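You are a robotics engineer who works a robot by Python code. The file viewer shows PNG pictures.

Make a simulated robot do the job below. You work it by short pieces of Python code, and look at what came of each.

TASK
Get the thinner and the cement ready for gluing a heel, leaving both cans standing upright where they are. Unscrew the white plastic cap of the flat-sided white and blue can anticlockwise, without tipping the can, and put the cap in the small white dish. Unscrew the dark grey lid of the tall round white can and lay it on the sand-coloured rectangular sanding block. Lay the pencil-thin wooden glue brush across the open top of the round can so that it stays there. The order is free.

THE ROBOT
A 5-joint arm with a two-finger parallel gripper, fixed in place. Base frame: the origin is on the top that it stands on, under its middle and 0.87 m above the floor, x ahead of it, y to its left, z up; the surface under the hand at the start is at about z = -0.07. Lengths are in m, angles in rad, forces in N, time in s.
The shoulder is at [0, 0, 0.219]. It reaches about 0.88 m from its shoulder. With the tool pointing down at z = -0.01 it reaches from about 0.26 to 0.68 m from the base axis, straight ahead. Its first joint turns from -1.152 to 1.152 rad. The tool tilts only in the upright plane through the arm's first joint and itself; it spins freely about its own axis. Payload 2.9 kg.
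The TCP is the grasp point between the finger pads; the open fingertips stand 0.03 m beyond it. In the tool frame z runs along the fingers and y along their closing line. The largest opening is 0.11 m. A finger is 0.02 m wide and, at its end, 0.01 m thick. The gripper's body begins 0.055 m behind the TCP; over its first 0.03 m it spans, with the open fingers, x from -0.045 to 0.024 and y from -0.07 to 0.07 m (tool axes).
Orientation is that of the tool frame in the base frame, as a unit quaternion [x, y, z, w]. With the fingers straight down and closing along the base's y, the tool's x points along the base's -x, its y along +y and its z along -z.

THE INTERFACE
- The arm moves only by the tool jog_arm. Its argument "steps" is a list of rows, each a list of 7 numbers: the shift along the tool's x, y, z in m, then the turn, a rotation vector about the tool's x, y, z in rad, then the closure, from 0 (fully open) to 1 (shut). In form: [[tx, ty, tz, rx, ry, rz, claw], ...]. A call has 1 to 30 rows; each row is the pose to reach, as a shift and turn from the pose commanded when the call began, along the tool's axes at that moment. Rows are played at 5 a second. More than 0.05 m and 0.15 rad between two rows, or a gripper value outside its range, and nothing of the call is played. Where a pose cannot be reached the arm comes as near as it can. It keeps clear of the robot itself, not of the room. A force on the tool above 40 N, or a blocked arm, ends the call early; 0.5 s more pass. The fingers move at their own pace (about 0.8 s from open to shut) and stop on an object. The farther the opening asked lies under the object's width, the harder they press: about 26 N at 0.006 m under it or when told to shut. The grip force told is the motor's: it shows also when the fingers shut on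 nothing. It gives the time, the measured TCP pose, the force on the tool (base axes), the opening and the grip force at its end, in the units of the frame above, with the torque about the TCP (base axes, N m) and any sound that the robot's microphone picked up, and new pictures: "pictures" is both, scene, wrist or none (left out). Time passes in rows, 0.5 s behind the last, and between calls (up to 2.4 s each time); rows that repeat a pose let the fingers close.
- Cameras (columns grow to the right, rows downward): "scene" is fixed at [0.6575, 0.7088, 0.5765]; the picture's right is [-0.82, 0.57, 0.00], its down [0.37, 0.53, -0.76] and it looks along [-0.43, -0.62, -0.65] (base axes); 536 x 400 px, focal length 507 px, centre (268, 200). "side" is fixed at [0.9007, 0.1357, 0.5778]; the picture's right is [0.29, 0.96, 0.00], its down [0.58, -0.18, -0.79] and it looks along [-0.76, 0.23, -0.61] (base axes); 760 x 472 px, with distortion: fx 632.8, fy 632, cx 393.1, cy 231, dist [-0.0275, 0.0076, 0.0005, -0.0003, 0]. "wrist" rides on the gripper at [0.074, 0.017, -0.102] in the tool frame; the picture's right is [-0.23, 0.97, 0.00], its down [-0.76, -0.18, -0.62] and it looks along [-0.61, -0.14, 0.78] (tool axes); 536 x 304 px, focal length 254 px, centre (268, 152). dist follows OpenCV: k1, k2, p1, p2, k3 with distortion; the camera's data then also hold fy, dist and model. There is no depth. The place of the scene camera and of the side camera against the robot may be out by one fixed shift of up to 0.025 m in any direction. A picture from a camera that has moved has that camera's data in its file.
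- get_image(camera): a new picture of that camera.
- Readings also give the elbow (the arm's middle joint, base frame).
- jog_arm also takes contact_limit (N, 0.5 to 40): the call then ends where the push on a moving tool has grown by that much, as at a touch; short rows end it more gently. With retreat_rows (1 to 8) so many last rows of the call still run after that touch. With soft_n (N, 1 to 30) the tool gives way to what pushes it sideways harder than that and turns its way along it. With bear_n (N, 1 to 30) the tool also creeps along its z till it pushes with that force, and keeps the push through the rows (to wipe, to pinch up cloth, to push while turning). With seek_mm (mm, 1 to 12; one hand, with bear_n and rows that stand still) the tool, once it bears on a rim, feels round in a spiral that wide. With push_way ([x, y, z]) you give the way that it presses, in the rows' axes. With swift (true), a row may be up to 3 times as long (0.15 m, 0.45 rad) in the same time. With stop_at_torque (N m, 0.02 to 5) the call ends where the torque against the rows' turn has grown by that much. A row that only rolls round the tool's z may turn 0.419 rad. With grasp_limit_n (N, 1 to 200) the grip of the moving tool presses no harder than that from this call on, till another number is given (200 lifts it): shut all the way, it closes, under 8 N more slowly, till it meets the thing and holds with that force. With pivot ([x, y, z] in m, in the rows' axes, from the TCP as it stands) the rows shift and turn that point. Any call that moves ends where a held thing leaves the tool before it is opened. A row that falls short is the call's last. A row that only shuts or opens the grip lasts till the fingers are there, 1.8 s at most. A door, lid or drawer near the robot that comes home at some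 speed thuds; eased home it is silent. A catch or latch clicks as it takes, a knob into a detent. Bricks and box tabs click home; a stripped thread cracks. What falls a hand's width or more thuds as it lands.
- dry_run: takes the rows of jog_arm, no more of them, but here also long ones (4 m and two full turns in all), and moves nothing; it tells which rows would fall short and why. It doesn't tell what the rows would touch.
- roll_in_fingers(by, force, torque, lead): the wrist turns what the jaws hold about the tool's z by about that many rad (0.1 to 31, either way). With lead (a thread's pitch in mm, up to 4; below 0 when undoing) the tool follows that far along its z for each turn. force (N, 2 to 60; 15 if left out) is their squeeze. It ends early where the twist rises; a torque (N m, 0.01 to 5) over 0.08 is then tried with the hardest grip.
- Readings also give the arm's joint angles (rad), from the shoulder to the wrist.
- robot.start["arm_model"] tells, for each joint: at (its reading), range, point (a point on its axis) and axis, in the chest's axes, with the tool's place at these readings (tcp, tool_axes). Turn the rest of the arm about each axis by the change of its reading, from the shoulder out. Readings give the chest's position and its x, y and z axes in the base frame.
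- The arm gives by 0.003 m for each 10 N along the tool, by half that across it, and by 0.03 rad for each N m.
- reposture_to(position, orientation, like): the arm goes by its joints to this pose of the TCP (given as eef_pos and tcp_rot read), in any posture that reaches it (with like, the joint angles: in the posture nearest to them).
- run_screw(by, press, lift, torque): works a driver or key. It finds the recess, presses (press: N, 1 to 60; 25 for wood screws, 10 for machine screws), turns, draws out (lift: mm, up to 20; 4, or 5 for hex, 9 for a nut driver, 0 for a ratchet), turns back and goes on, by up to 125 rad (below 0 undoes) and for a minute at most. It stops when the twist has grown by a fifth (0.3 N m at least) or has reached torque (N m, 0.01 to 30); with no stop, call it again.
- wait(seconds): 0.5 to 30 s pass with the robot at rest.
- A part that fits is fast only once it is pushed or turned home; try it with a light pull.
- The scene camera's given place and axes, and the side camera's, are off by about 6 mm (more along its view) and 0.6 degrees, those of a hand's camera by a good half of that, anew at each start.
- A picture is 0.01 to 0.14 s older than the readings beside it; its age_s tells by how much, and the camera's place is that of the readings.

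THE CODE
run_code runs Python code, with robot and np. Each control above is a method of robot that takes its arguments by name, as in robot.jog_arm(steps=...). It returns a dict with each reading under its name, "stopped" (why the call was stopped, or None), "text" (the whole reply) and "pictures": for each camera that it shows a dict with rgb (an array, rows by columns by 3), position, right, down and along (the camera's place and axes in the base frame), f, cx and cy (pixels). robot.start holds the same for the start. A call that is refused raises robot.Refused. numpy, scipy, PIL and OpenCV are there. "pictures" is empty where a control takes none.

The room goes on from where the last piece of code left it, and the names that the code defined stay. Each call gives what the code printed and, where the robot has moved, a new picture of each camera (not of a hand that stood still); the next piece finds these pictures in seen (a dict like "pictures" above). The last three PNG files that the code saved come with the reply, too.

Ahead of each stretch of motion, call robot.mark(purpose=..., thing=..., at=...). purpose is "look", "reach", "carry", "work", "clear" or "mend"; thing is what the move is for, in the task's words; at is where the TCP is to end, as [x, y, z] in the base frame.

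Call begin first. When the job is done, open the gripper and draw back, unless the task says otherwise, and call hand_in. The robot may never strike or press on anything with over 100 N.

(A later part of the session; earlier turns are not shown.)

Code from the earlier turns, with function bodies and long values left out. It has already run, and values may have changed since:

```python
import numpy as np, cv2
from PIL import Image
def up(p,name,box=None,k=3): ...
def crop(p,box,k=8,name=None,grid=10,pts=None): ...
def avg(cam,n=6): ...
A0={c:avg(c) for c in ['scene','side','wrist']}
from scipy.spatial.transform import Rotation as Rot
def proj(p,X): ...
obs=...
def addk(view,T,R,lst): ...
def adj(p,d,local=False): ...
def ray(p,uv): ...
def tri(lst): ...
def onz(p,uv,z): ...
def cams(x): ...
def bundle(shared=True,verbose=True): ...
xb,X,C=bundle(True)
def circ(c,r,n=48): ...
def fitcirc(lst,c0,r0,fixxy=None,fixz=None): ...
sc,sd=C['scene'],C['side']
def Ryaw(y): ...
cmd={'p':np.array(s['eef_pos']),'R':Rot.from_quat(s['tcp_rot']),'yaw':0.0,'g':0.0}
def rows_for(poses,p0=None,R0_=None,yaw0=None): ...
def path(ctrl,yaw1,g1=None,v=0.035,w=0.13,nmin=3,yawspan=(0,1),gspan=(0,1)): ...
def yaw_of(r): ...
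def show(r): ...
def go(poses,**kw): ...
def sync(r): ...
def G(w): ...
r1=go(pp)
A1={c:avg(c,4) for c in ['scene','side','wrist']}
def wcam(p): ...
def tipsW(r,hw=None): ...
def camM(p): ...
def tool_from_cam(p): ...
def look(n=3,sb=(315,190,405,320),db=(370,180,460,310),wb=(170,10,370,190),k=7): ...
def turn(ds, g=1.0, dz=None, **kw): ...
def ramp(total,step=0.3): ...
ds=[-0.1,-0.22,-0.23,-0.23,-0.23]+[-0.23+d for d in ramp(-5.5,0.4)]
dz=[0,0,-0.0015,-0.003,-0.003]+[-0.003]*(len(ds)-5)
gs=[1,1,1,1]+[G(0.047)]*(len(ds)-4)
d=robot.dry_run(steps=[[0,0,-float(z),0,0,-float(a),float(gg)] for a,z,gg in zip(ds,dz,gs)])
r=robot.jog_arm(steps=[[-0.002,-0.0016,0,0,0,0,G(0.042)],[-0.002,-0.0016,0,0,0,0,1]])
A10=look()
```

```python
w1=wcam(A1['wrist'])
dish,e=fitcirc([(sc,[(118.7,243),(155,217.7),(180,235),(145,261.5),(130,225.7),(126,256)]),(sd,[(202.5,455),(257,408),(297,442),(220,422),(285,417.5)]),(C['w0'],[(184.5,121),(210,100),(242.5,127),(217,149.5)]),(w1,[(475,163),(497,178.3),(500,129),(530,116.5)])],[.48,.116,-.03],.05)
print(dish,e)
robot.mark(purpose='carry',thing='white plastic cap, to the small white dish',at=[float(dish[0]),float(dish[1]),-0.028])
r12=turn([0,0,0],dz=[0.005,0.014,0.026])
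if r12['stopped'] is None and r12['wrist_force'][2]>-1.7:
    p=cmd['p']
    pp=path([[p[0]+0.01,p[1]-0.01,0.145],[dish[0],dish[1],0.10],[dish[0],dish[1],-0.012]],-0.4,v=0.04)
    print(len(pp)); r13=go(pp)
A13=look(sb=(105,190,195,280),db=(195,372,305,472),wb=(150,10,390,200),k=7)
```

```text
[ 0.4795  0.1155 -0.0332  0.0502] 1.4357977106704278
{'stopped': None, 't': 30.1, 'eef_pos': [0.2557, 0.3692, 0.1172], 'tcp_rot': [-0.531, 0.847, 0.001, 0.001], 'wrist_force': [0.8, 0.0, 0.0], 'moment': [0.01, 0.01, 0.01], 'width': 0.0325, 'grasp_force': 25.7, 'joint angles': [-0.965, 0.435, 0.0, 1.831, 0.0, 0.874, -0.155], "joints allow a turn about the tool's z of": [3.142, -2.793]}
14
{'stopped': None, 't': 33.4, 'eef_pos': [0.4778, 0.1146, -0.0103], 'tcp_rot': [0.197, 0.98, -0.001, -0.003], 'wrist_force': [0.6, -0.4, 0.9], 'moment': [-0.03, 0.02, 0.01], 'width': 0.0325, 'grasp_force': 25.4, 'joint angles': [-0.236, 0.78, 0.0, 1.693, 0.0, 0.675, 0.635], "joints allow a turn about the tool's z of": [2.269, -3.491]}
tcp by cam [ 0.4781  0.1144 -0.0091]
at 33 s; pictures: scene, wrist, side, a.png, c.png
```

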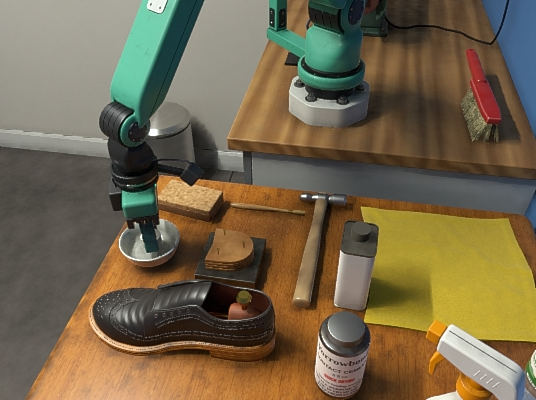

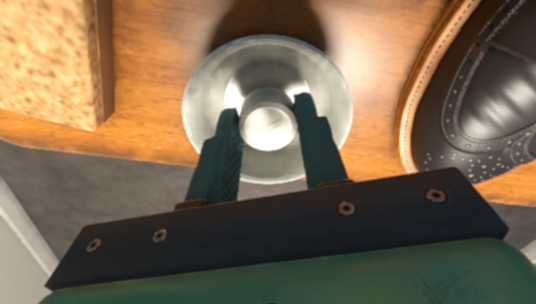

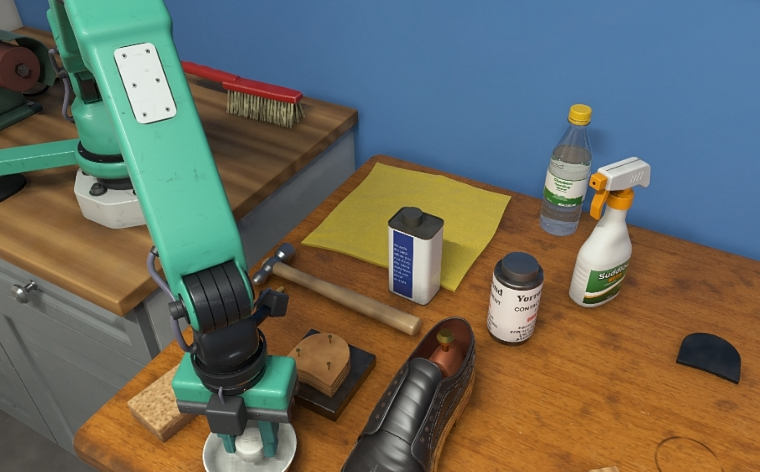

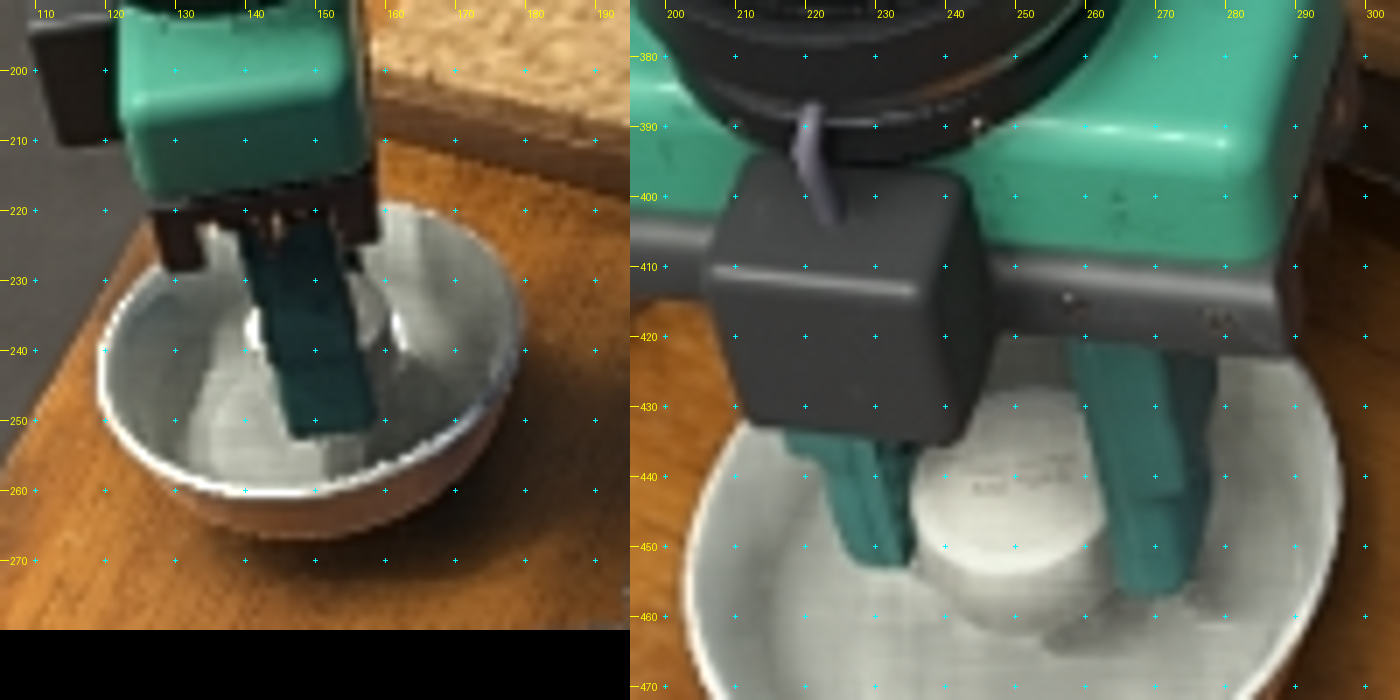

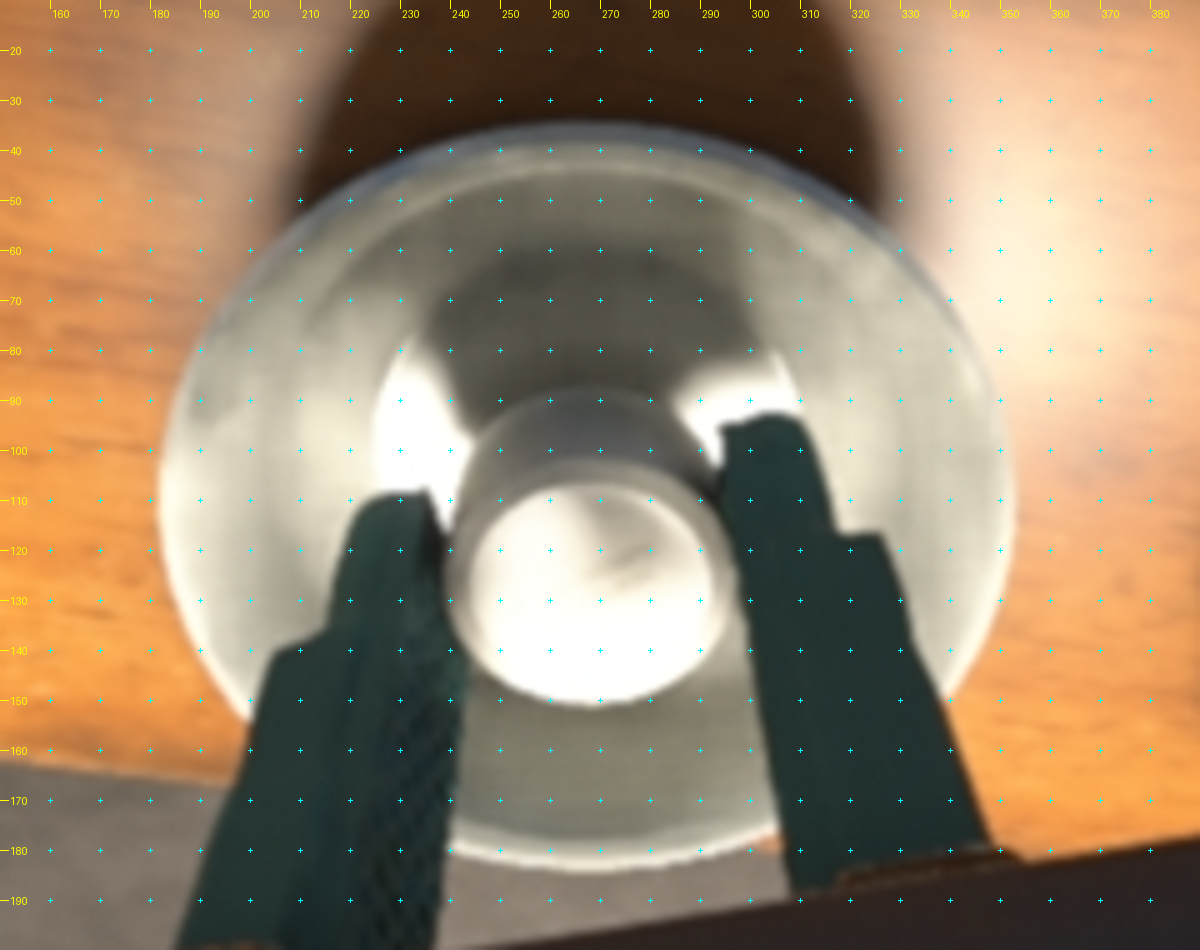

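```python
p=cmd['p'].copy()
pp=[(p+[0.0005,0.0003,-d],cmd['yaw'],1.0) for d in (0.005,0.01,0.014,0.017,0.0195,0.022,0.024)]
r14=go(pp,contact_limit=3)
A14=look(sb=(105,190,195,280),db=(195,372,305,472),wb=(150,10,390,200),k=7)
```

```text
{'stopped': "stopped in row 7: the force on the tool changed by as much as was asked; the commanded pose now lies on the row's line, as far along as the tool got", 't': 35.4, 'eef_pos': [0.4797, 0.117, -0.0304], 'tcp_rot': [0.197, 0.98, -0.001, -0.003], 'wrist_force': [-0.3, 0.5, 0.2], 'moment': [0.0, -0.01, 0.0], 'width': 0.0325, 'grasp_force': 25.9, 'joint angles': [-0.239, 0.829, 0.0, 1.679, 0.0, 0.642, 0.635], "joints allow a turn about the tool's z of": [2.269, -3.491], 'stopped in row 7': "the force on the tool changed by as much as was asked; the commanded pose now lies on the row's line, as far along as the tool got"}
tcp by cam [ 0.4804  0.1171 -0.03  ]
at 35 s; pictures: scene, wrist, side, a.png, c.png
```

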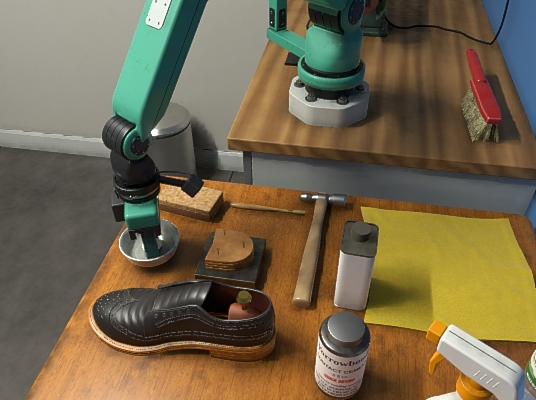

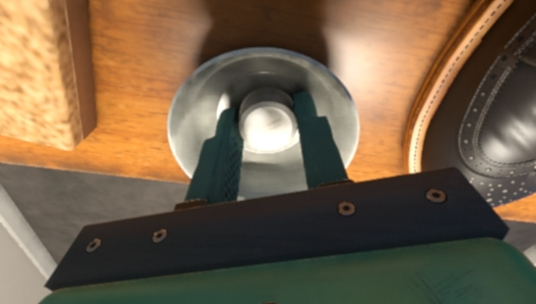

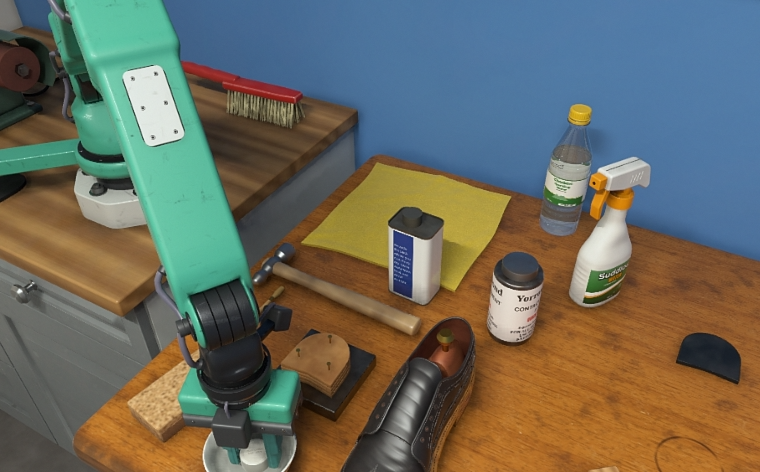

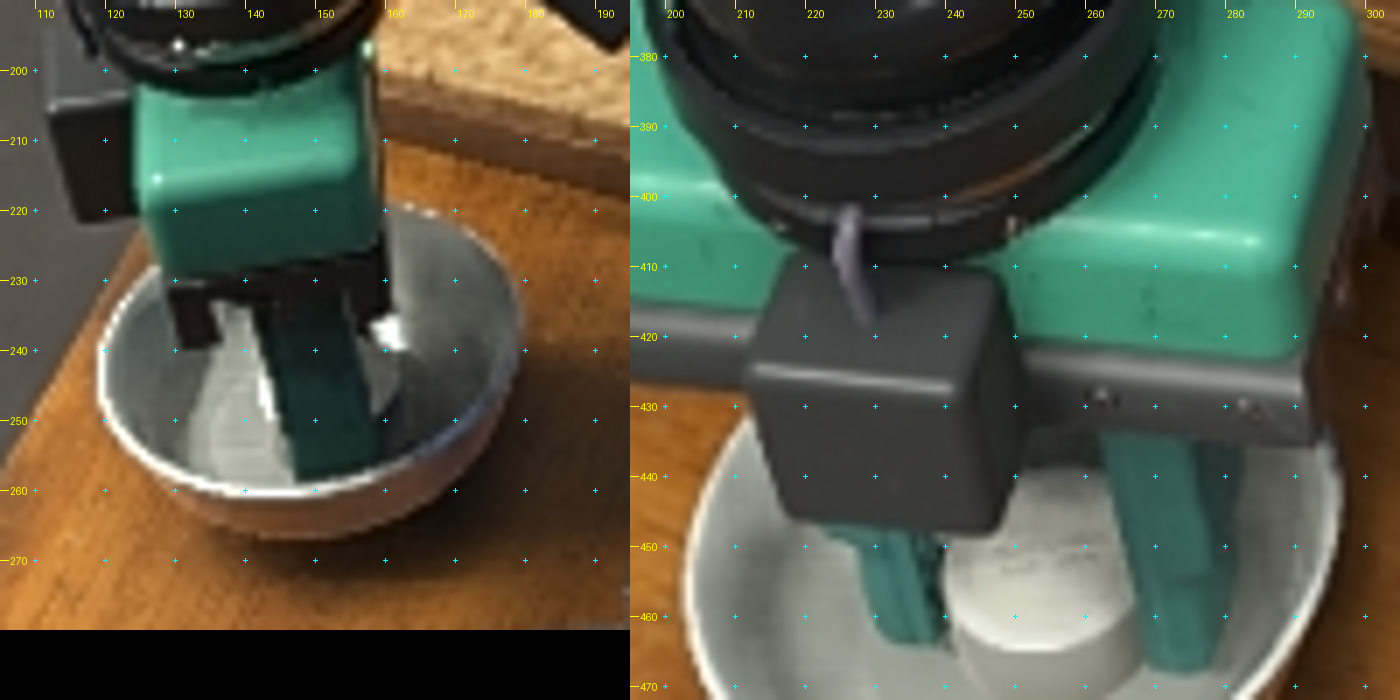

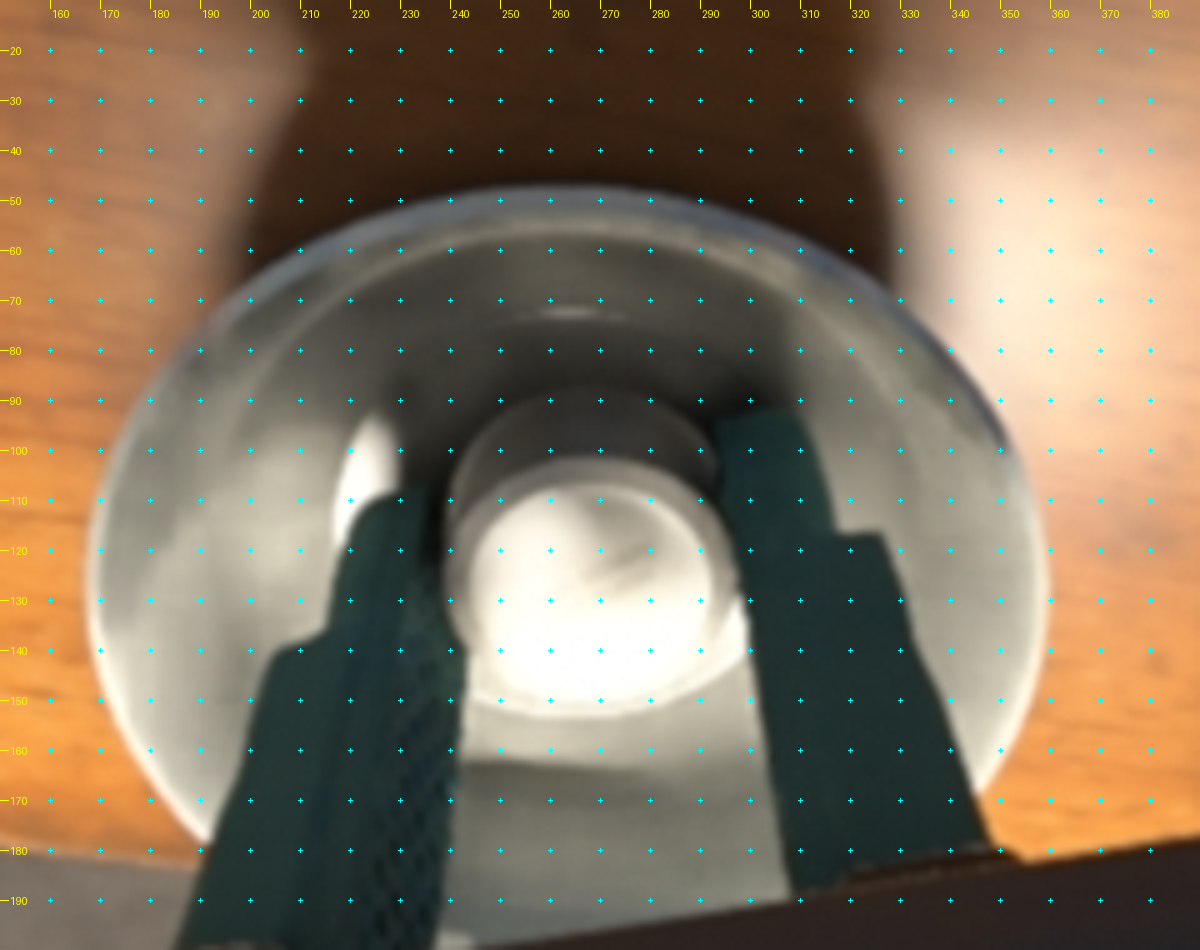

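```python
T1,R1=np.array(r1['eef_pos']),Rot.from_quat(r1['tcp_rot'])
for n,a,b in [('cam low',(383,188.5),(483.5,129.3)),('cam out',(387.5,184),(495.5,117)),('rail corner',(338,192),(436.5,173))]:
    w=tri([(sc,a),(sd,b)]); t=R1.inv().apply(w-T1); print(n,t,np.hypot(*t[:2]),proj(sc,w)-a)
for n in ('nz1','nz2','seamF'):
    w=tri([(C[v],uv) for v,uv in obs[n].items()]); print(n,w,np.linalg.norm(w[:2]-X['lid'][:2]))
lidxy=np.array([0.3747,0.4733]); yaw_lid=np.arctan2(lidxy[1],lidxy[0])-2.9
p=cmd['p'].copy(); y=cmd['yaw']
robot.mark(purpose='clear',thing='white plastic cap in the dish',at=[float(p[0]),float(p[1]),0.01])
r15=go([(p,y,G(0.040)),(p+[0,0,0.006],y,G(0.040)),(p+[0,0,0.02],y,G(0.040)),(p+[0,0,0.04],y,G(0.040))])
robot.mark(purpose='reach',thing='dark grey lid of the round can',at=[*map(float,lidxy),0.072])
pp=path([[p[0]-0.005,p[1]+0.02,0.11],[lidxy[0]+0.005,lidxy[1]-0.02,0.16],[*lidxy,0.095]],yaw_lid,G(0.062),v=0.04,gspan=(0.2,0.7))
print(len(pp),np.array([q[0] for q in pp]))
d=robot.dry_run(steps=rows_for(pp));print(d['text'])
if r15['stopped'] is None and 'every row' in d['text']:
    r16=go(pp)
A16={c:avg(c,4) for c in ['scene','side','wrist']}
t,W=tipsW(r16); print(tool_from_cam(A16['wrist'])[0])
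a=crop(A16['scene'],(295,280,395,400),7,pts=proj(sc,W));b=crop(A16['side'],(470,220,570,350),7,pts=proj(sd,W))
im=Image.new('RGB',(1400,910));im.paste(a,(0,0));im.paste(b,(700,0));im.save('a.png')
L=np.r_[lidxy,0.0515]
crop(A16['wrist'],(170,20,370,180),6,'c.png',pts=proj(wcam(A16['wrist']),np.r_[W,circ(L,.022),circ(L-[0,0,.011],.022)]))
```

```text
cam low [ 0.0782  0.0297 -0.0975] 0.08361507580613627 [[ 0.0161 -0.0423]]
cam out [ 0.0899  0.0335 -0.1148] 0.09595715250798713 [[ 0.2011 -0.5363]]
rail corner [ 0.0235  0.0542 -0.0548] 0.05905403412999065 [[-0.2301  0.5963]]
nz1 [0.3529 0.5649 0.151 ] 0.09411673849996587
nz2 [0.3673 0.5685 0.1518] 0.09542024947268547
seamF [0.3556 0.5825 0.156 ] 0.11079017289382595
{'stopped': None, 't': 37.2, 'eef_pos': [0.4794, 0.1173, 0.0099], 'tcp_rot': [0.197, 0.98, -0.001, -0.003], 'wrist_force': [-0.5, -0.9, 0.5], 'moment': [-0.01, -0.02, -0.01], 'width': 0.0384, 'grasp_force': 0.0, 'joint angles': [-0.239, 0.744, 0.0, 1.688, 0.0, 0.717, 0.637], "joints allow a turn about the tool's z of": [2.269, -3.491]}
15 [[0.4794 0.1183 0.0156]
 [0.4778 0.124  0.0331]
 [0.4736 0.1388 0.0597]
 [0.4663 0.164  0.0855]
 [0.4574 0.1942 0.1048]
 [0.4476 0.2271 0.1186]
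 [0.4374 0.2612 0.1284]
 [0.4269 0.296  0.1351]
 [0.4164 0.3311 0.1397]
 [0.4058 0.3665 0.1419]
 [0.3953 0.4018 0.1403]
 [0.3852 0.4363 0.1322]
 [0.378  0.4612 0.1159]
 [0.3752 0.4712 0.1008]
 [0.3747 0.4733 0.095 ]]
every row is in reach
{'stopped': None, 't': 40.7, 'eef_pos': [0.377, 0.4728, 0.0952], 'tcp_rot': [0.842, 0.54, 0.0, 0.0], 'wrist_force': [-0.3, -0.1, -0.2], 'moment': [-0.02, 0.01, -0.01], 'width': 0.0606, 'grasp_force': 0.0, 'joint angles': [-0.899, 0.89, 0.0, 1.108, 0.0, 1.143, 2.901], "joints allow a turn about the tool's z of": [0.0, -5.76]}
[0.3755 0.4726 0.0949]
at 41 s; pictures: scene, wrist, side, a.png, c.png
```

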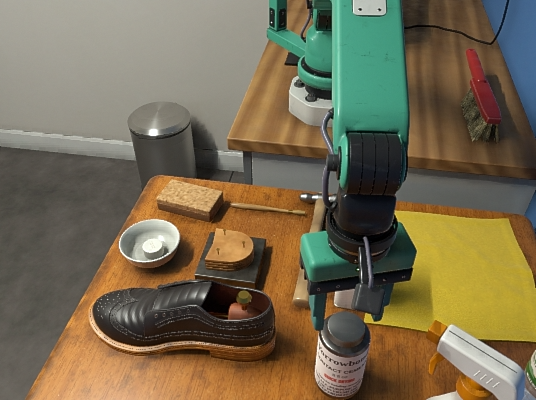

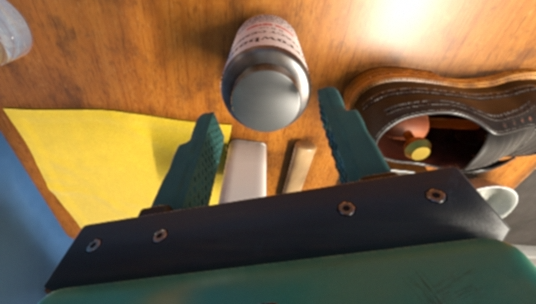

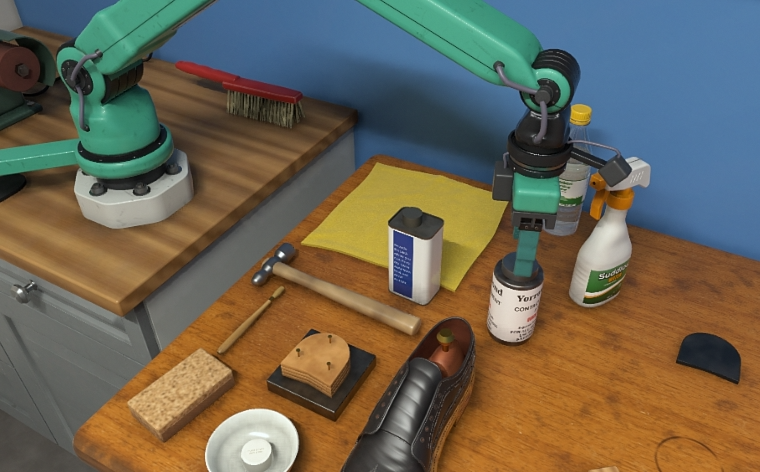

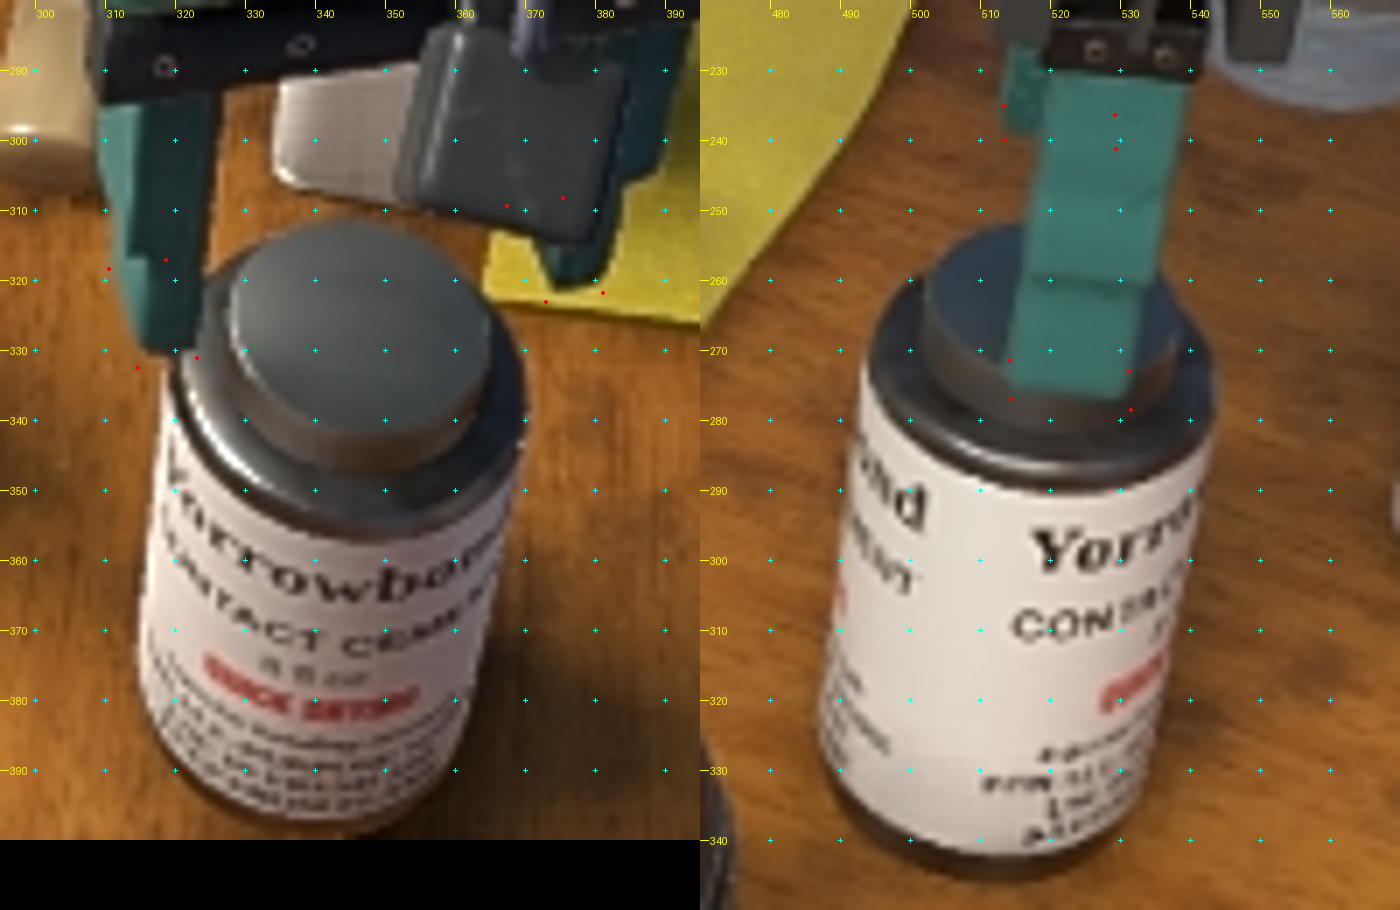

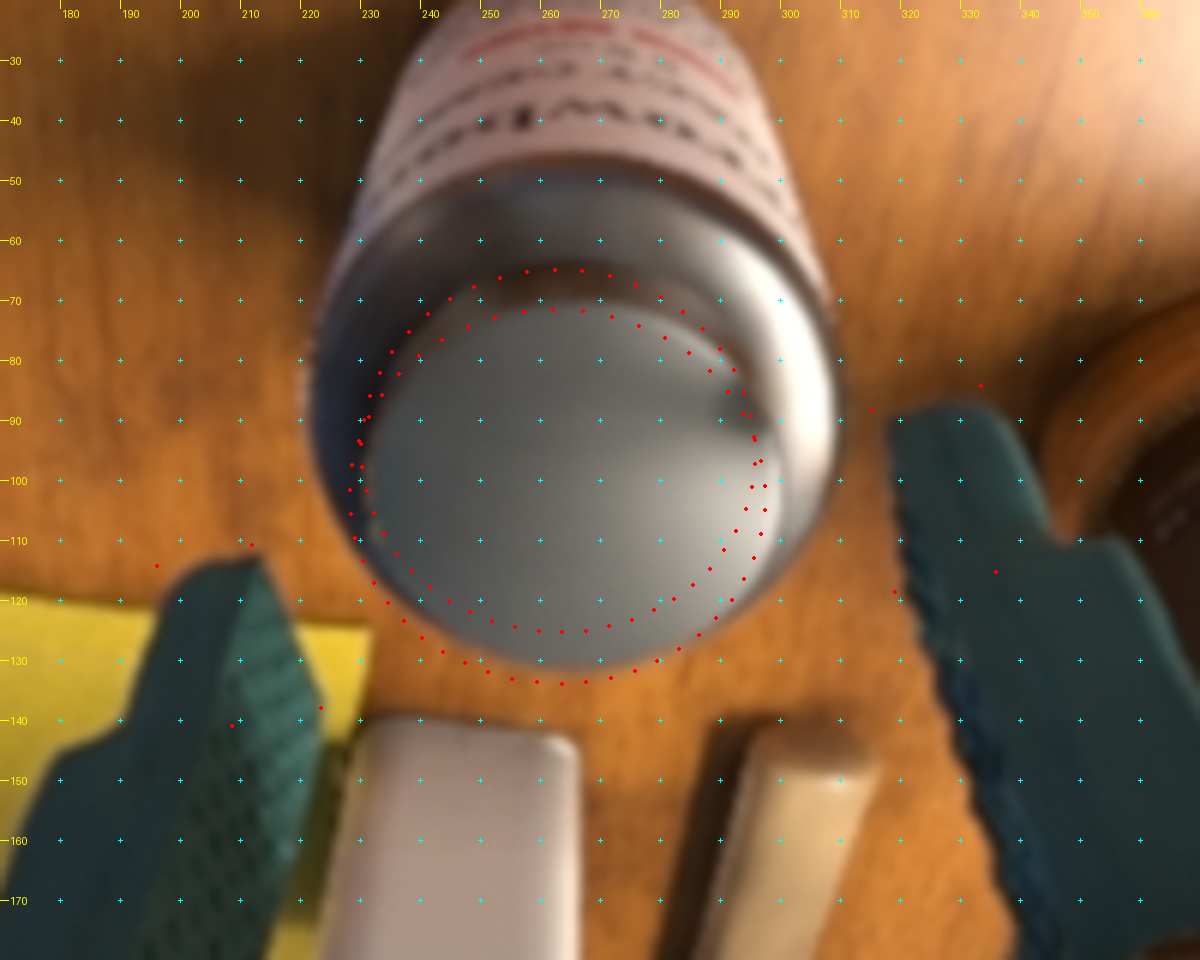

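```python
T,R=np.array(r16['eef_pos']),Rot.from_quat(r16['tcp_rot'])
mid=T+R.apply([0,0,0.03])
w=tri([(sc,proj(sc,mid)[0]+[0,-1.4]),(sd,proj(sd,mid)[0]+[-0.7,-1.3])]); print('tips seen at',w,'lid-tips',X['lid']-w,'tool',R.inv().apply(X['lid']-w))
def ell(p,c,r):
    uv=proj(p,circ(c,r,360)); return np.r_[uv.min(0),uv.max(0)]
Tc,Rc=tool_from_cam(A10['wrist'])
print('cap pred',ell(wcam(A10['wrist']),Tc+Rc.apply([0,0,0.0175]),0.0165),'obs',[239.3,101,297,150.5])
Tc,Rc=tool_from_cam(A16['wrist'])
for dx in (0,0.001,0.002):
  print('lid pred',dx,ell(wcam(A16['wrist']),Tc+Rc.apply([dx,0,0.03+w[2]-0.0513]),0.022),'obs',[231,70,300.3,131.5])
crop(A0['side'],(488,245,550,300),20,'a.png',grid=0,pts=proj(sd,np.r_[circ(X['lid'],.022),circ(X['lid']-[0,0,.012],.022),circ(X['lid']-[0,0,.014],.029)]))
```

```text
tips seen at [0.3764 0.472  0.0668] lid-tips [-0.0019  0.0013 -0.0157] tool [ 0.0004 -0.0023  0.0157]
cap pred [234.7515 100.7463 294.0247 150.7685] obs [239.3, 101, 297, 150.5]
lid pred 0 [230.3914  70.2264 298.8951 132.1917] obs [231, 70, 300.3, 131.5]
lid pred 0.001 [229.8916  68.6008 298.6523 131.0294] obs [231, 70, 300.3, 131.5]
lid pred 0.002 [229.388   66.962  298.4077 129.8592] obs [231, 70, 300.3, 131.5]
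at 41 s; pictures: a.png
```

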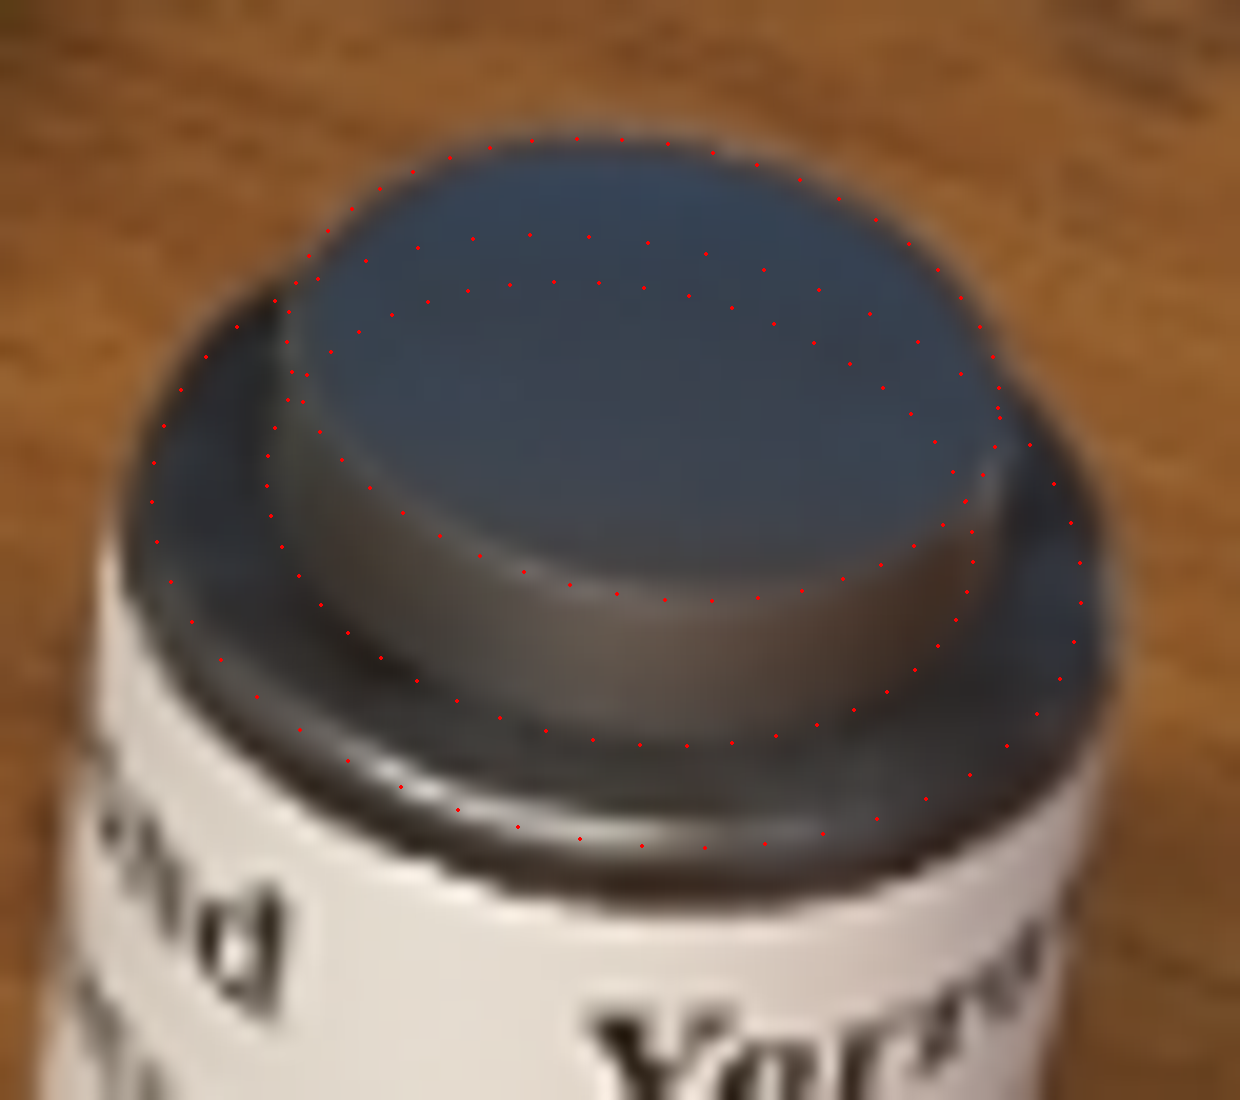

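```python
p=cmd['p']+cmd['R'].apply([0.0,-0.0018,0.0245])
pp=path([p],cmd['yaw'],G(0.055),v=0.01,nmin=4)+[(p,cmd['yaw'],1.0)]
r17=go(pp)
LK=dict(sb=(295,280,395,400),db=(470,220,570,350),wb=(170,20,370,190))
A17=look(**LK)
```

```text
{'stopped': None, 't': 42.7, 'eef_pos': [0.3733, 0.4724, 0.0702], 'tcp_rot': [0.842, 0.54, -0.001, 0.0], 'wrist_force': [-0.1, 0.5, 0.3], 'moment': [0.01, 0.08, -0.04], 'width': 0.0442, 'grasp_force': 26.0, 'joint angles': [-0.902, 0.92, 0.0, 1.129, 0.0, 1.094, 2.904], "joints allow a turn about the tool's z of": [0.0, -5.76]}
tcp by cam [0.3751 0.4726 0.0715]
at 43 s; pictures: scene, wrist, side, a.png, c.png
```

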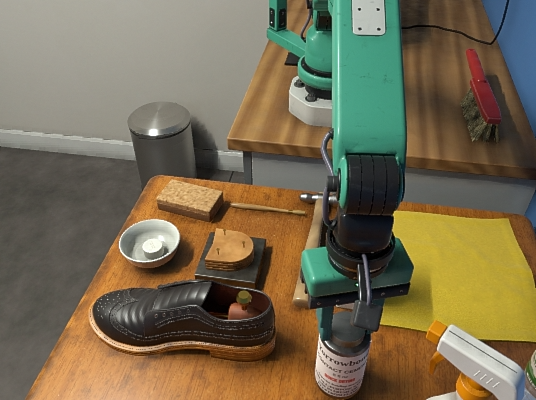

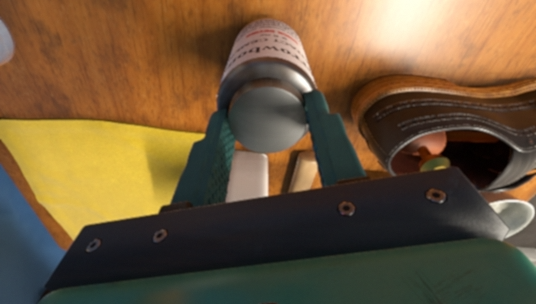

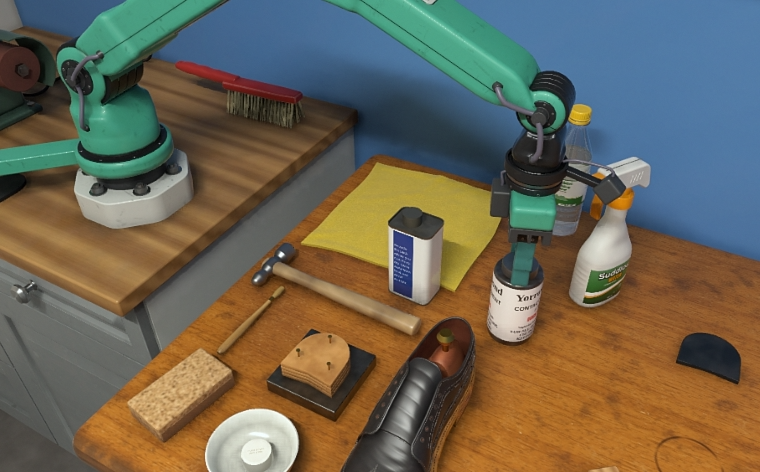

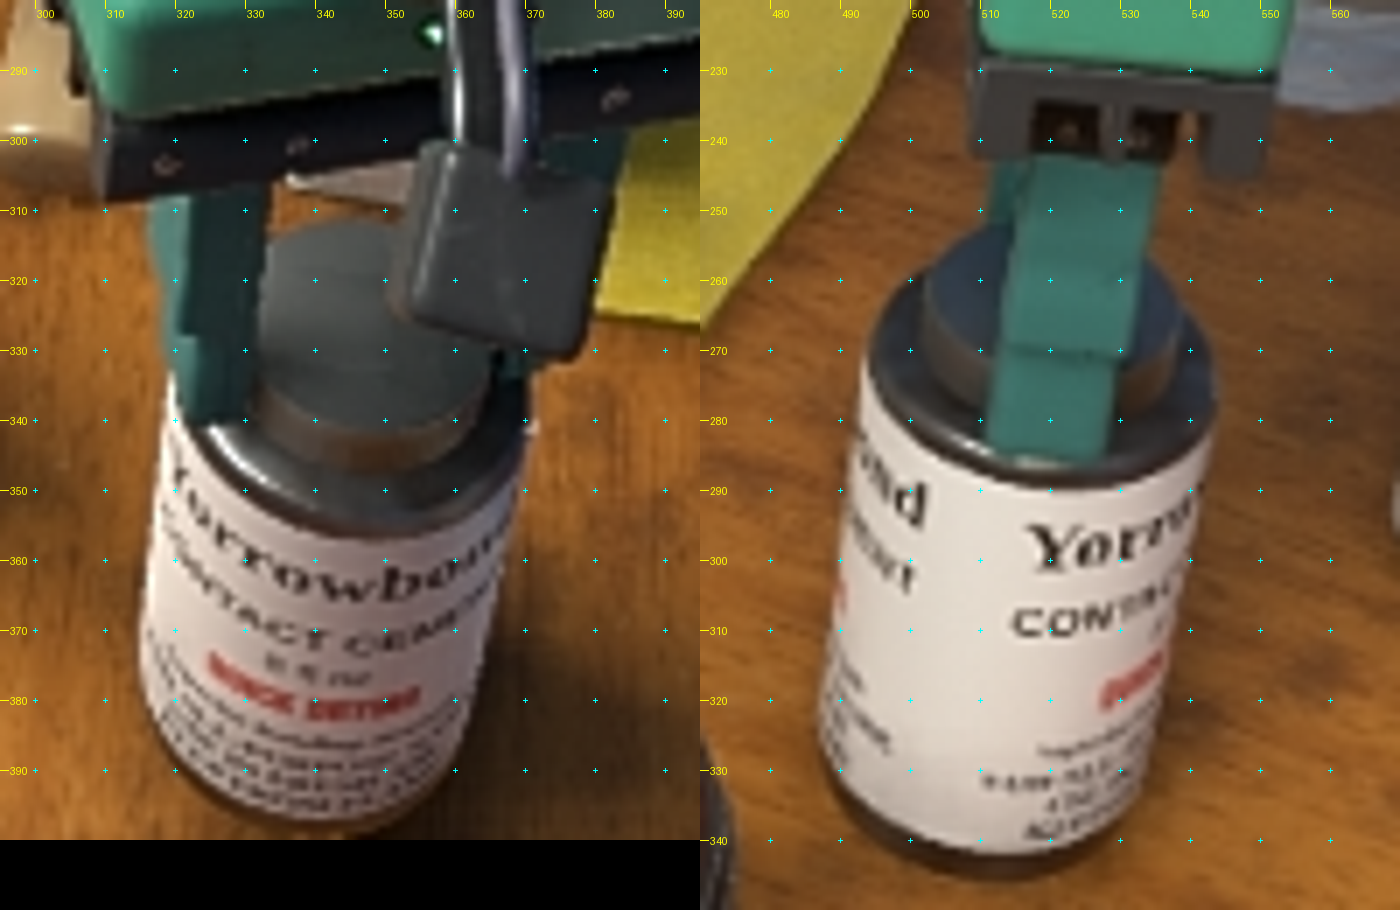

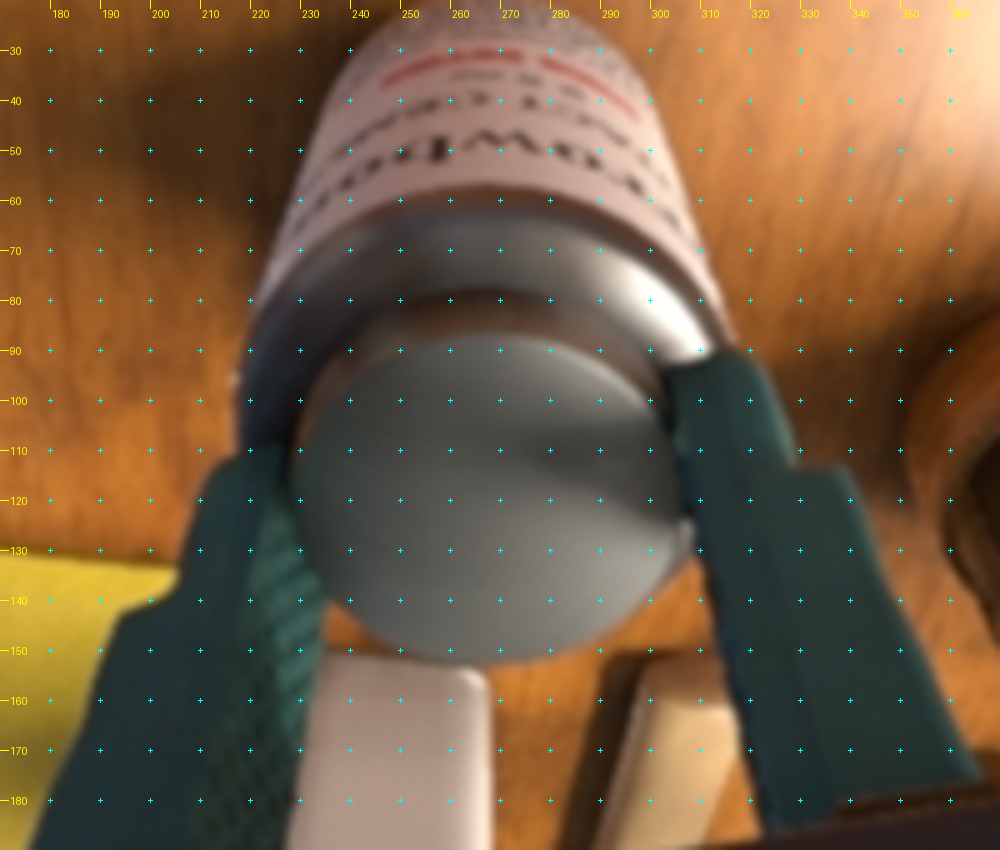

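```python
robot.mark(purpose='work',thing='dark grey lid of the round can',at=[0.375,0.473,0.073])
r18=turn([0,0,0,0.02,0.07,0.14,0.21,0.28],bear_n=30)
A18=look(**LK)
```

```text
{'stopped': None, 't': 44.8, 'eef_pos': [0.3745, 0.4782, 0.069], 'tcp_rot': [0.762, 0.647, 0.001, 0.0], 'wrist_force': [-2.6, 3.1, 30.1], 'moment': [0.17, 0.87, -0.37], 'width': 0.0442, 'grasp_force': 26.0, 'joint angles': [-0.904, 0.932, 0.0, 1.11, 0.0, 1.096, 2.639], "joints allow a turn about the tool's z of": [0.349, -5.585]}
tcp by cam [0.3763 0.4768 0.0699]
at 45 s; pictures: scene, wrist, side, a.png, c.png
```

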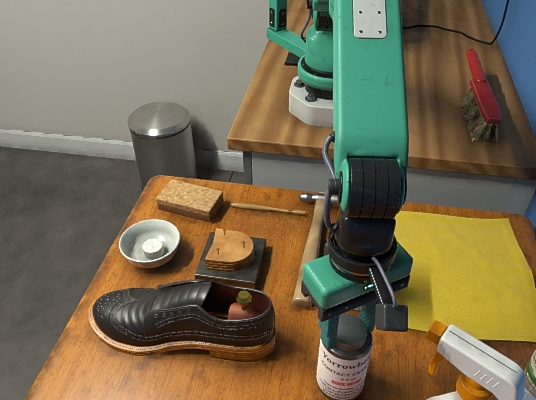

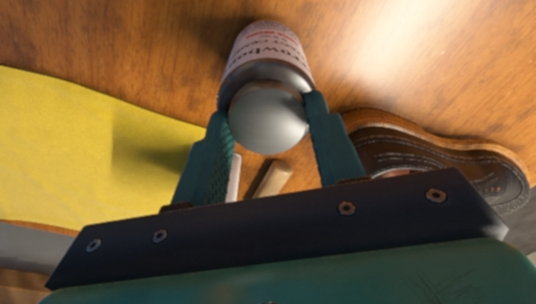

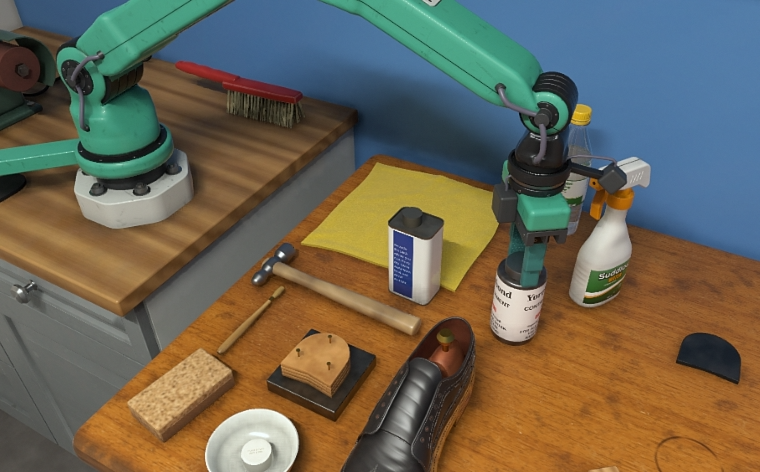

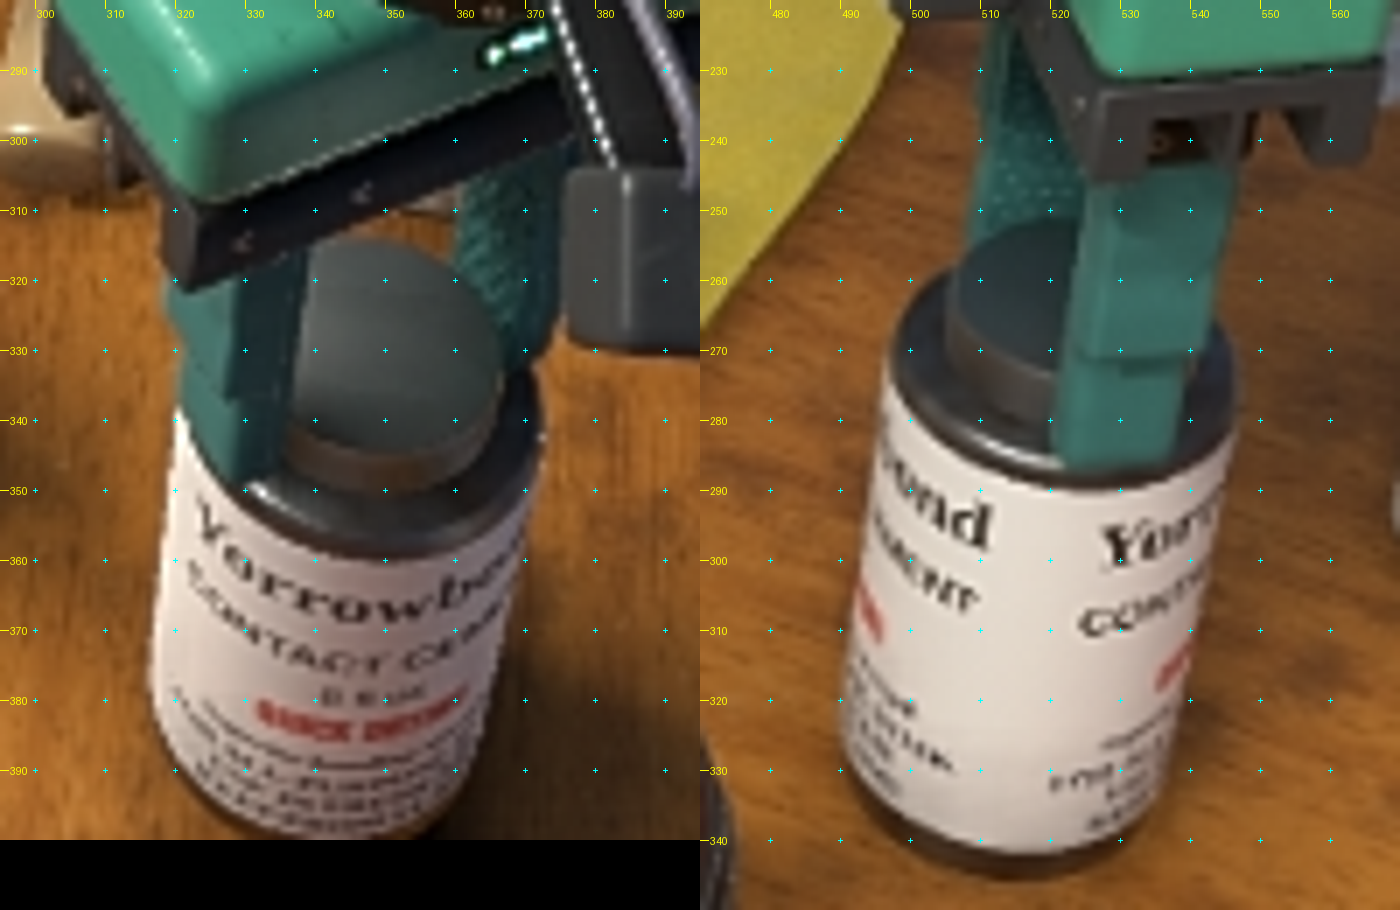

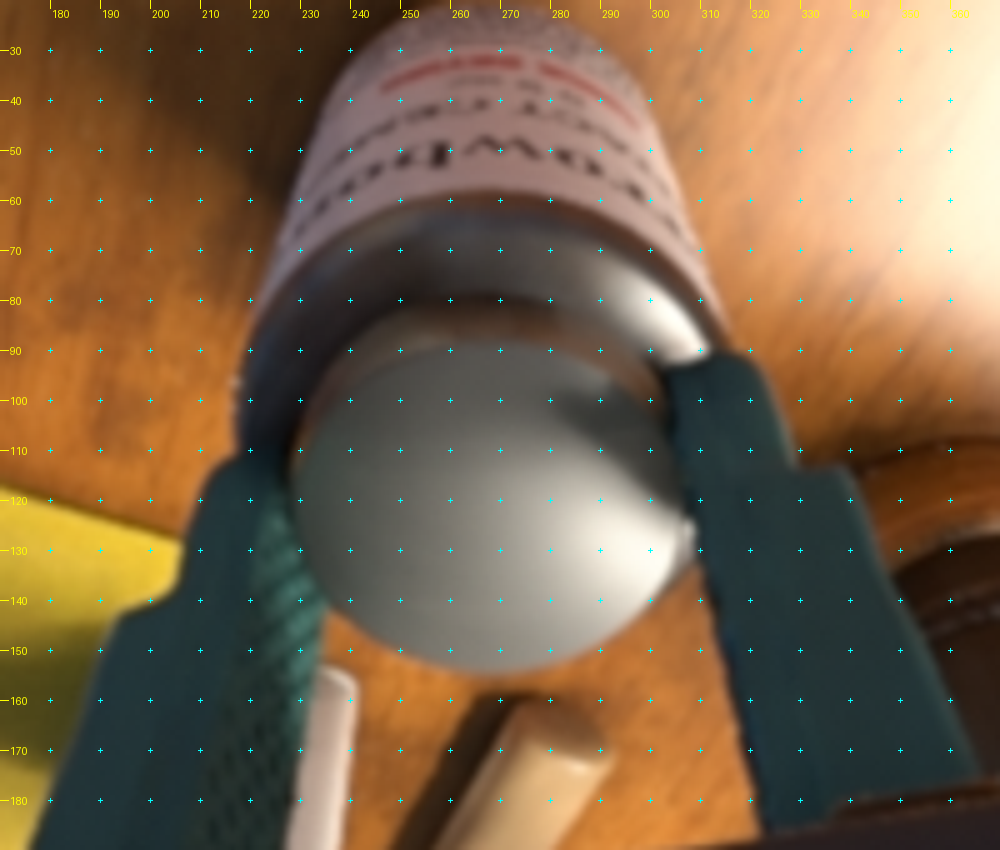

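```python
az=np.arctan2(0.4768,0.3763); U=np.array([np.cos(az),np.sin(az),0]); Tn=np.array([-np.sin(az),np.cos(az),0])
Rn=cmd['R']; tilt=0.015
row=[*Rn.inv().apply(-0.003*U+[0,0,-0.002]),*Rn.inv().apply(tilt*Tn),1.0]
row=[float(v) for v in row]; half=[v/2 for v in row[:6]]+[1.0]
r19=robot.jog_arm(steps=[half,row]); show(r19)
def cop(r,h=0.136):
    F=r['wrist_force'];M=r['moment']; c=np.array([(-h*F[0]-M[1])/F[2],(M[0]-h*F[1])/F[2],0]); return 'cop rad,tan',round(c@U,4),round(c@Tn,4),'F rad,tan',round(F@U,1),round(F@Tn,1)
print(cop(r18),cop(r19))
A19=look(**LK)
```

```text
{'stopped': None, 't': 45.7, 'eef_pos': [0.3745, 0.4776, 0.0699], 'tcp_rot': [0.76, 0.65, 0.004, -0.002], 'wrist_force': [-0.8, 9.5, 31.0], 'moment': [0.51, 0.67, -0.25], 'width': 0.0442, 'grasp_force': 26.8, 'joint angles': [-0.904, 0.925, 0.0, 1.122, 0.0, 1.086, 2.634], "joints allow a turn about the tool's z of": [0.349, -5.585]}
('cop rad,tan', np.float64(-0.0172), np.float64(0.0083), 'F rad,tan', np.float64(0.8), np.float64(4.0)) ('cop rad,tan', np.float64(-0.031), np.float64(-0.0014), 'F rad,tan', np.float64(7.0), np.float64(6.5))
tcp by cam [0.374  0.4747 0.0703]
at 46 s; pictures: scene, wrist, side, a.png, c.png
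```

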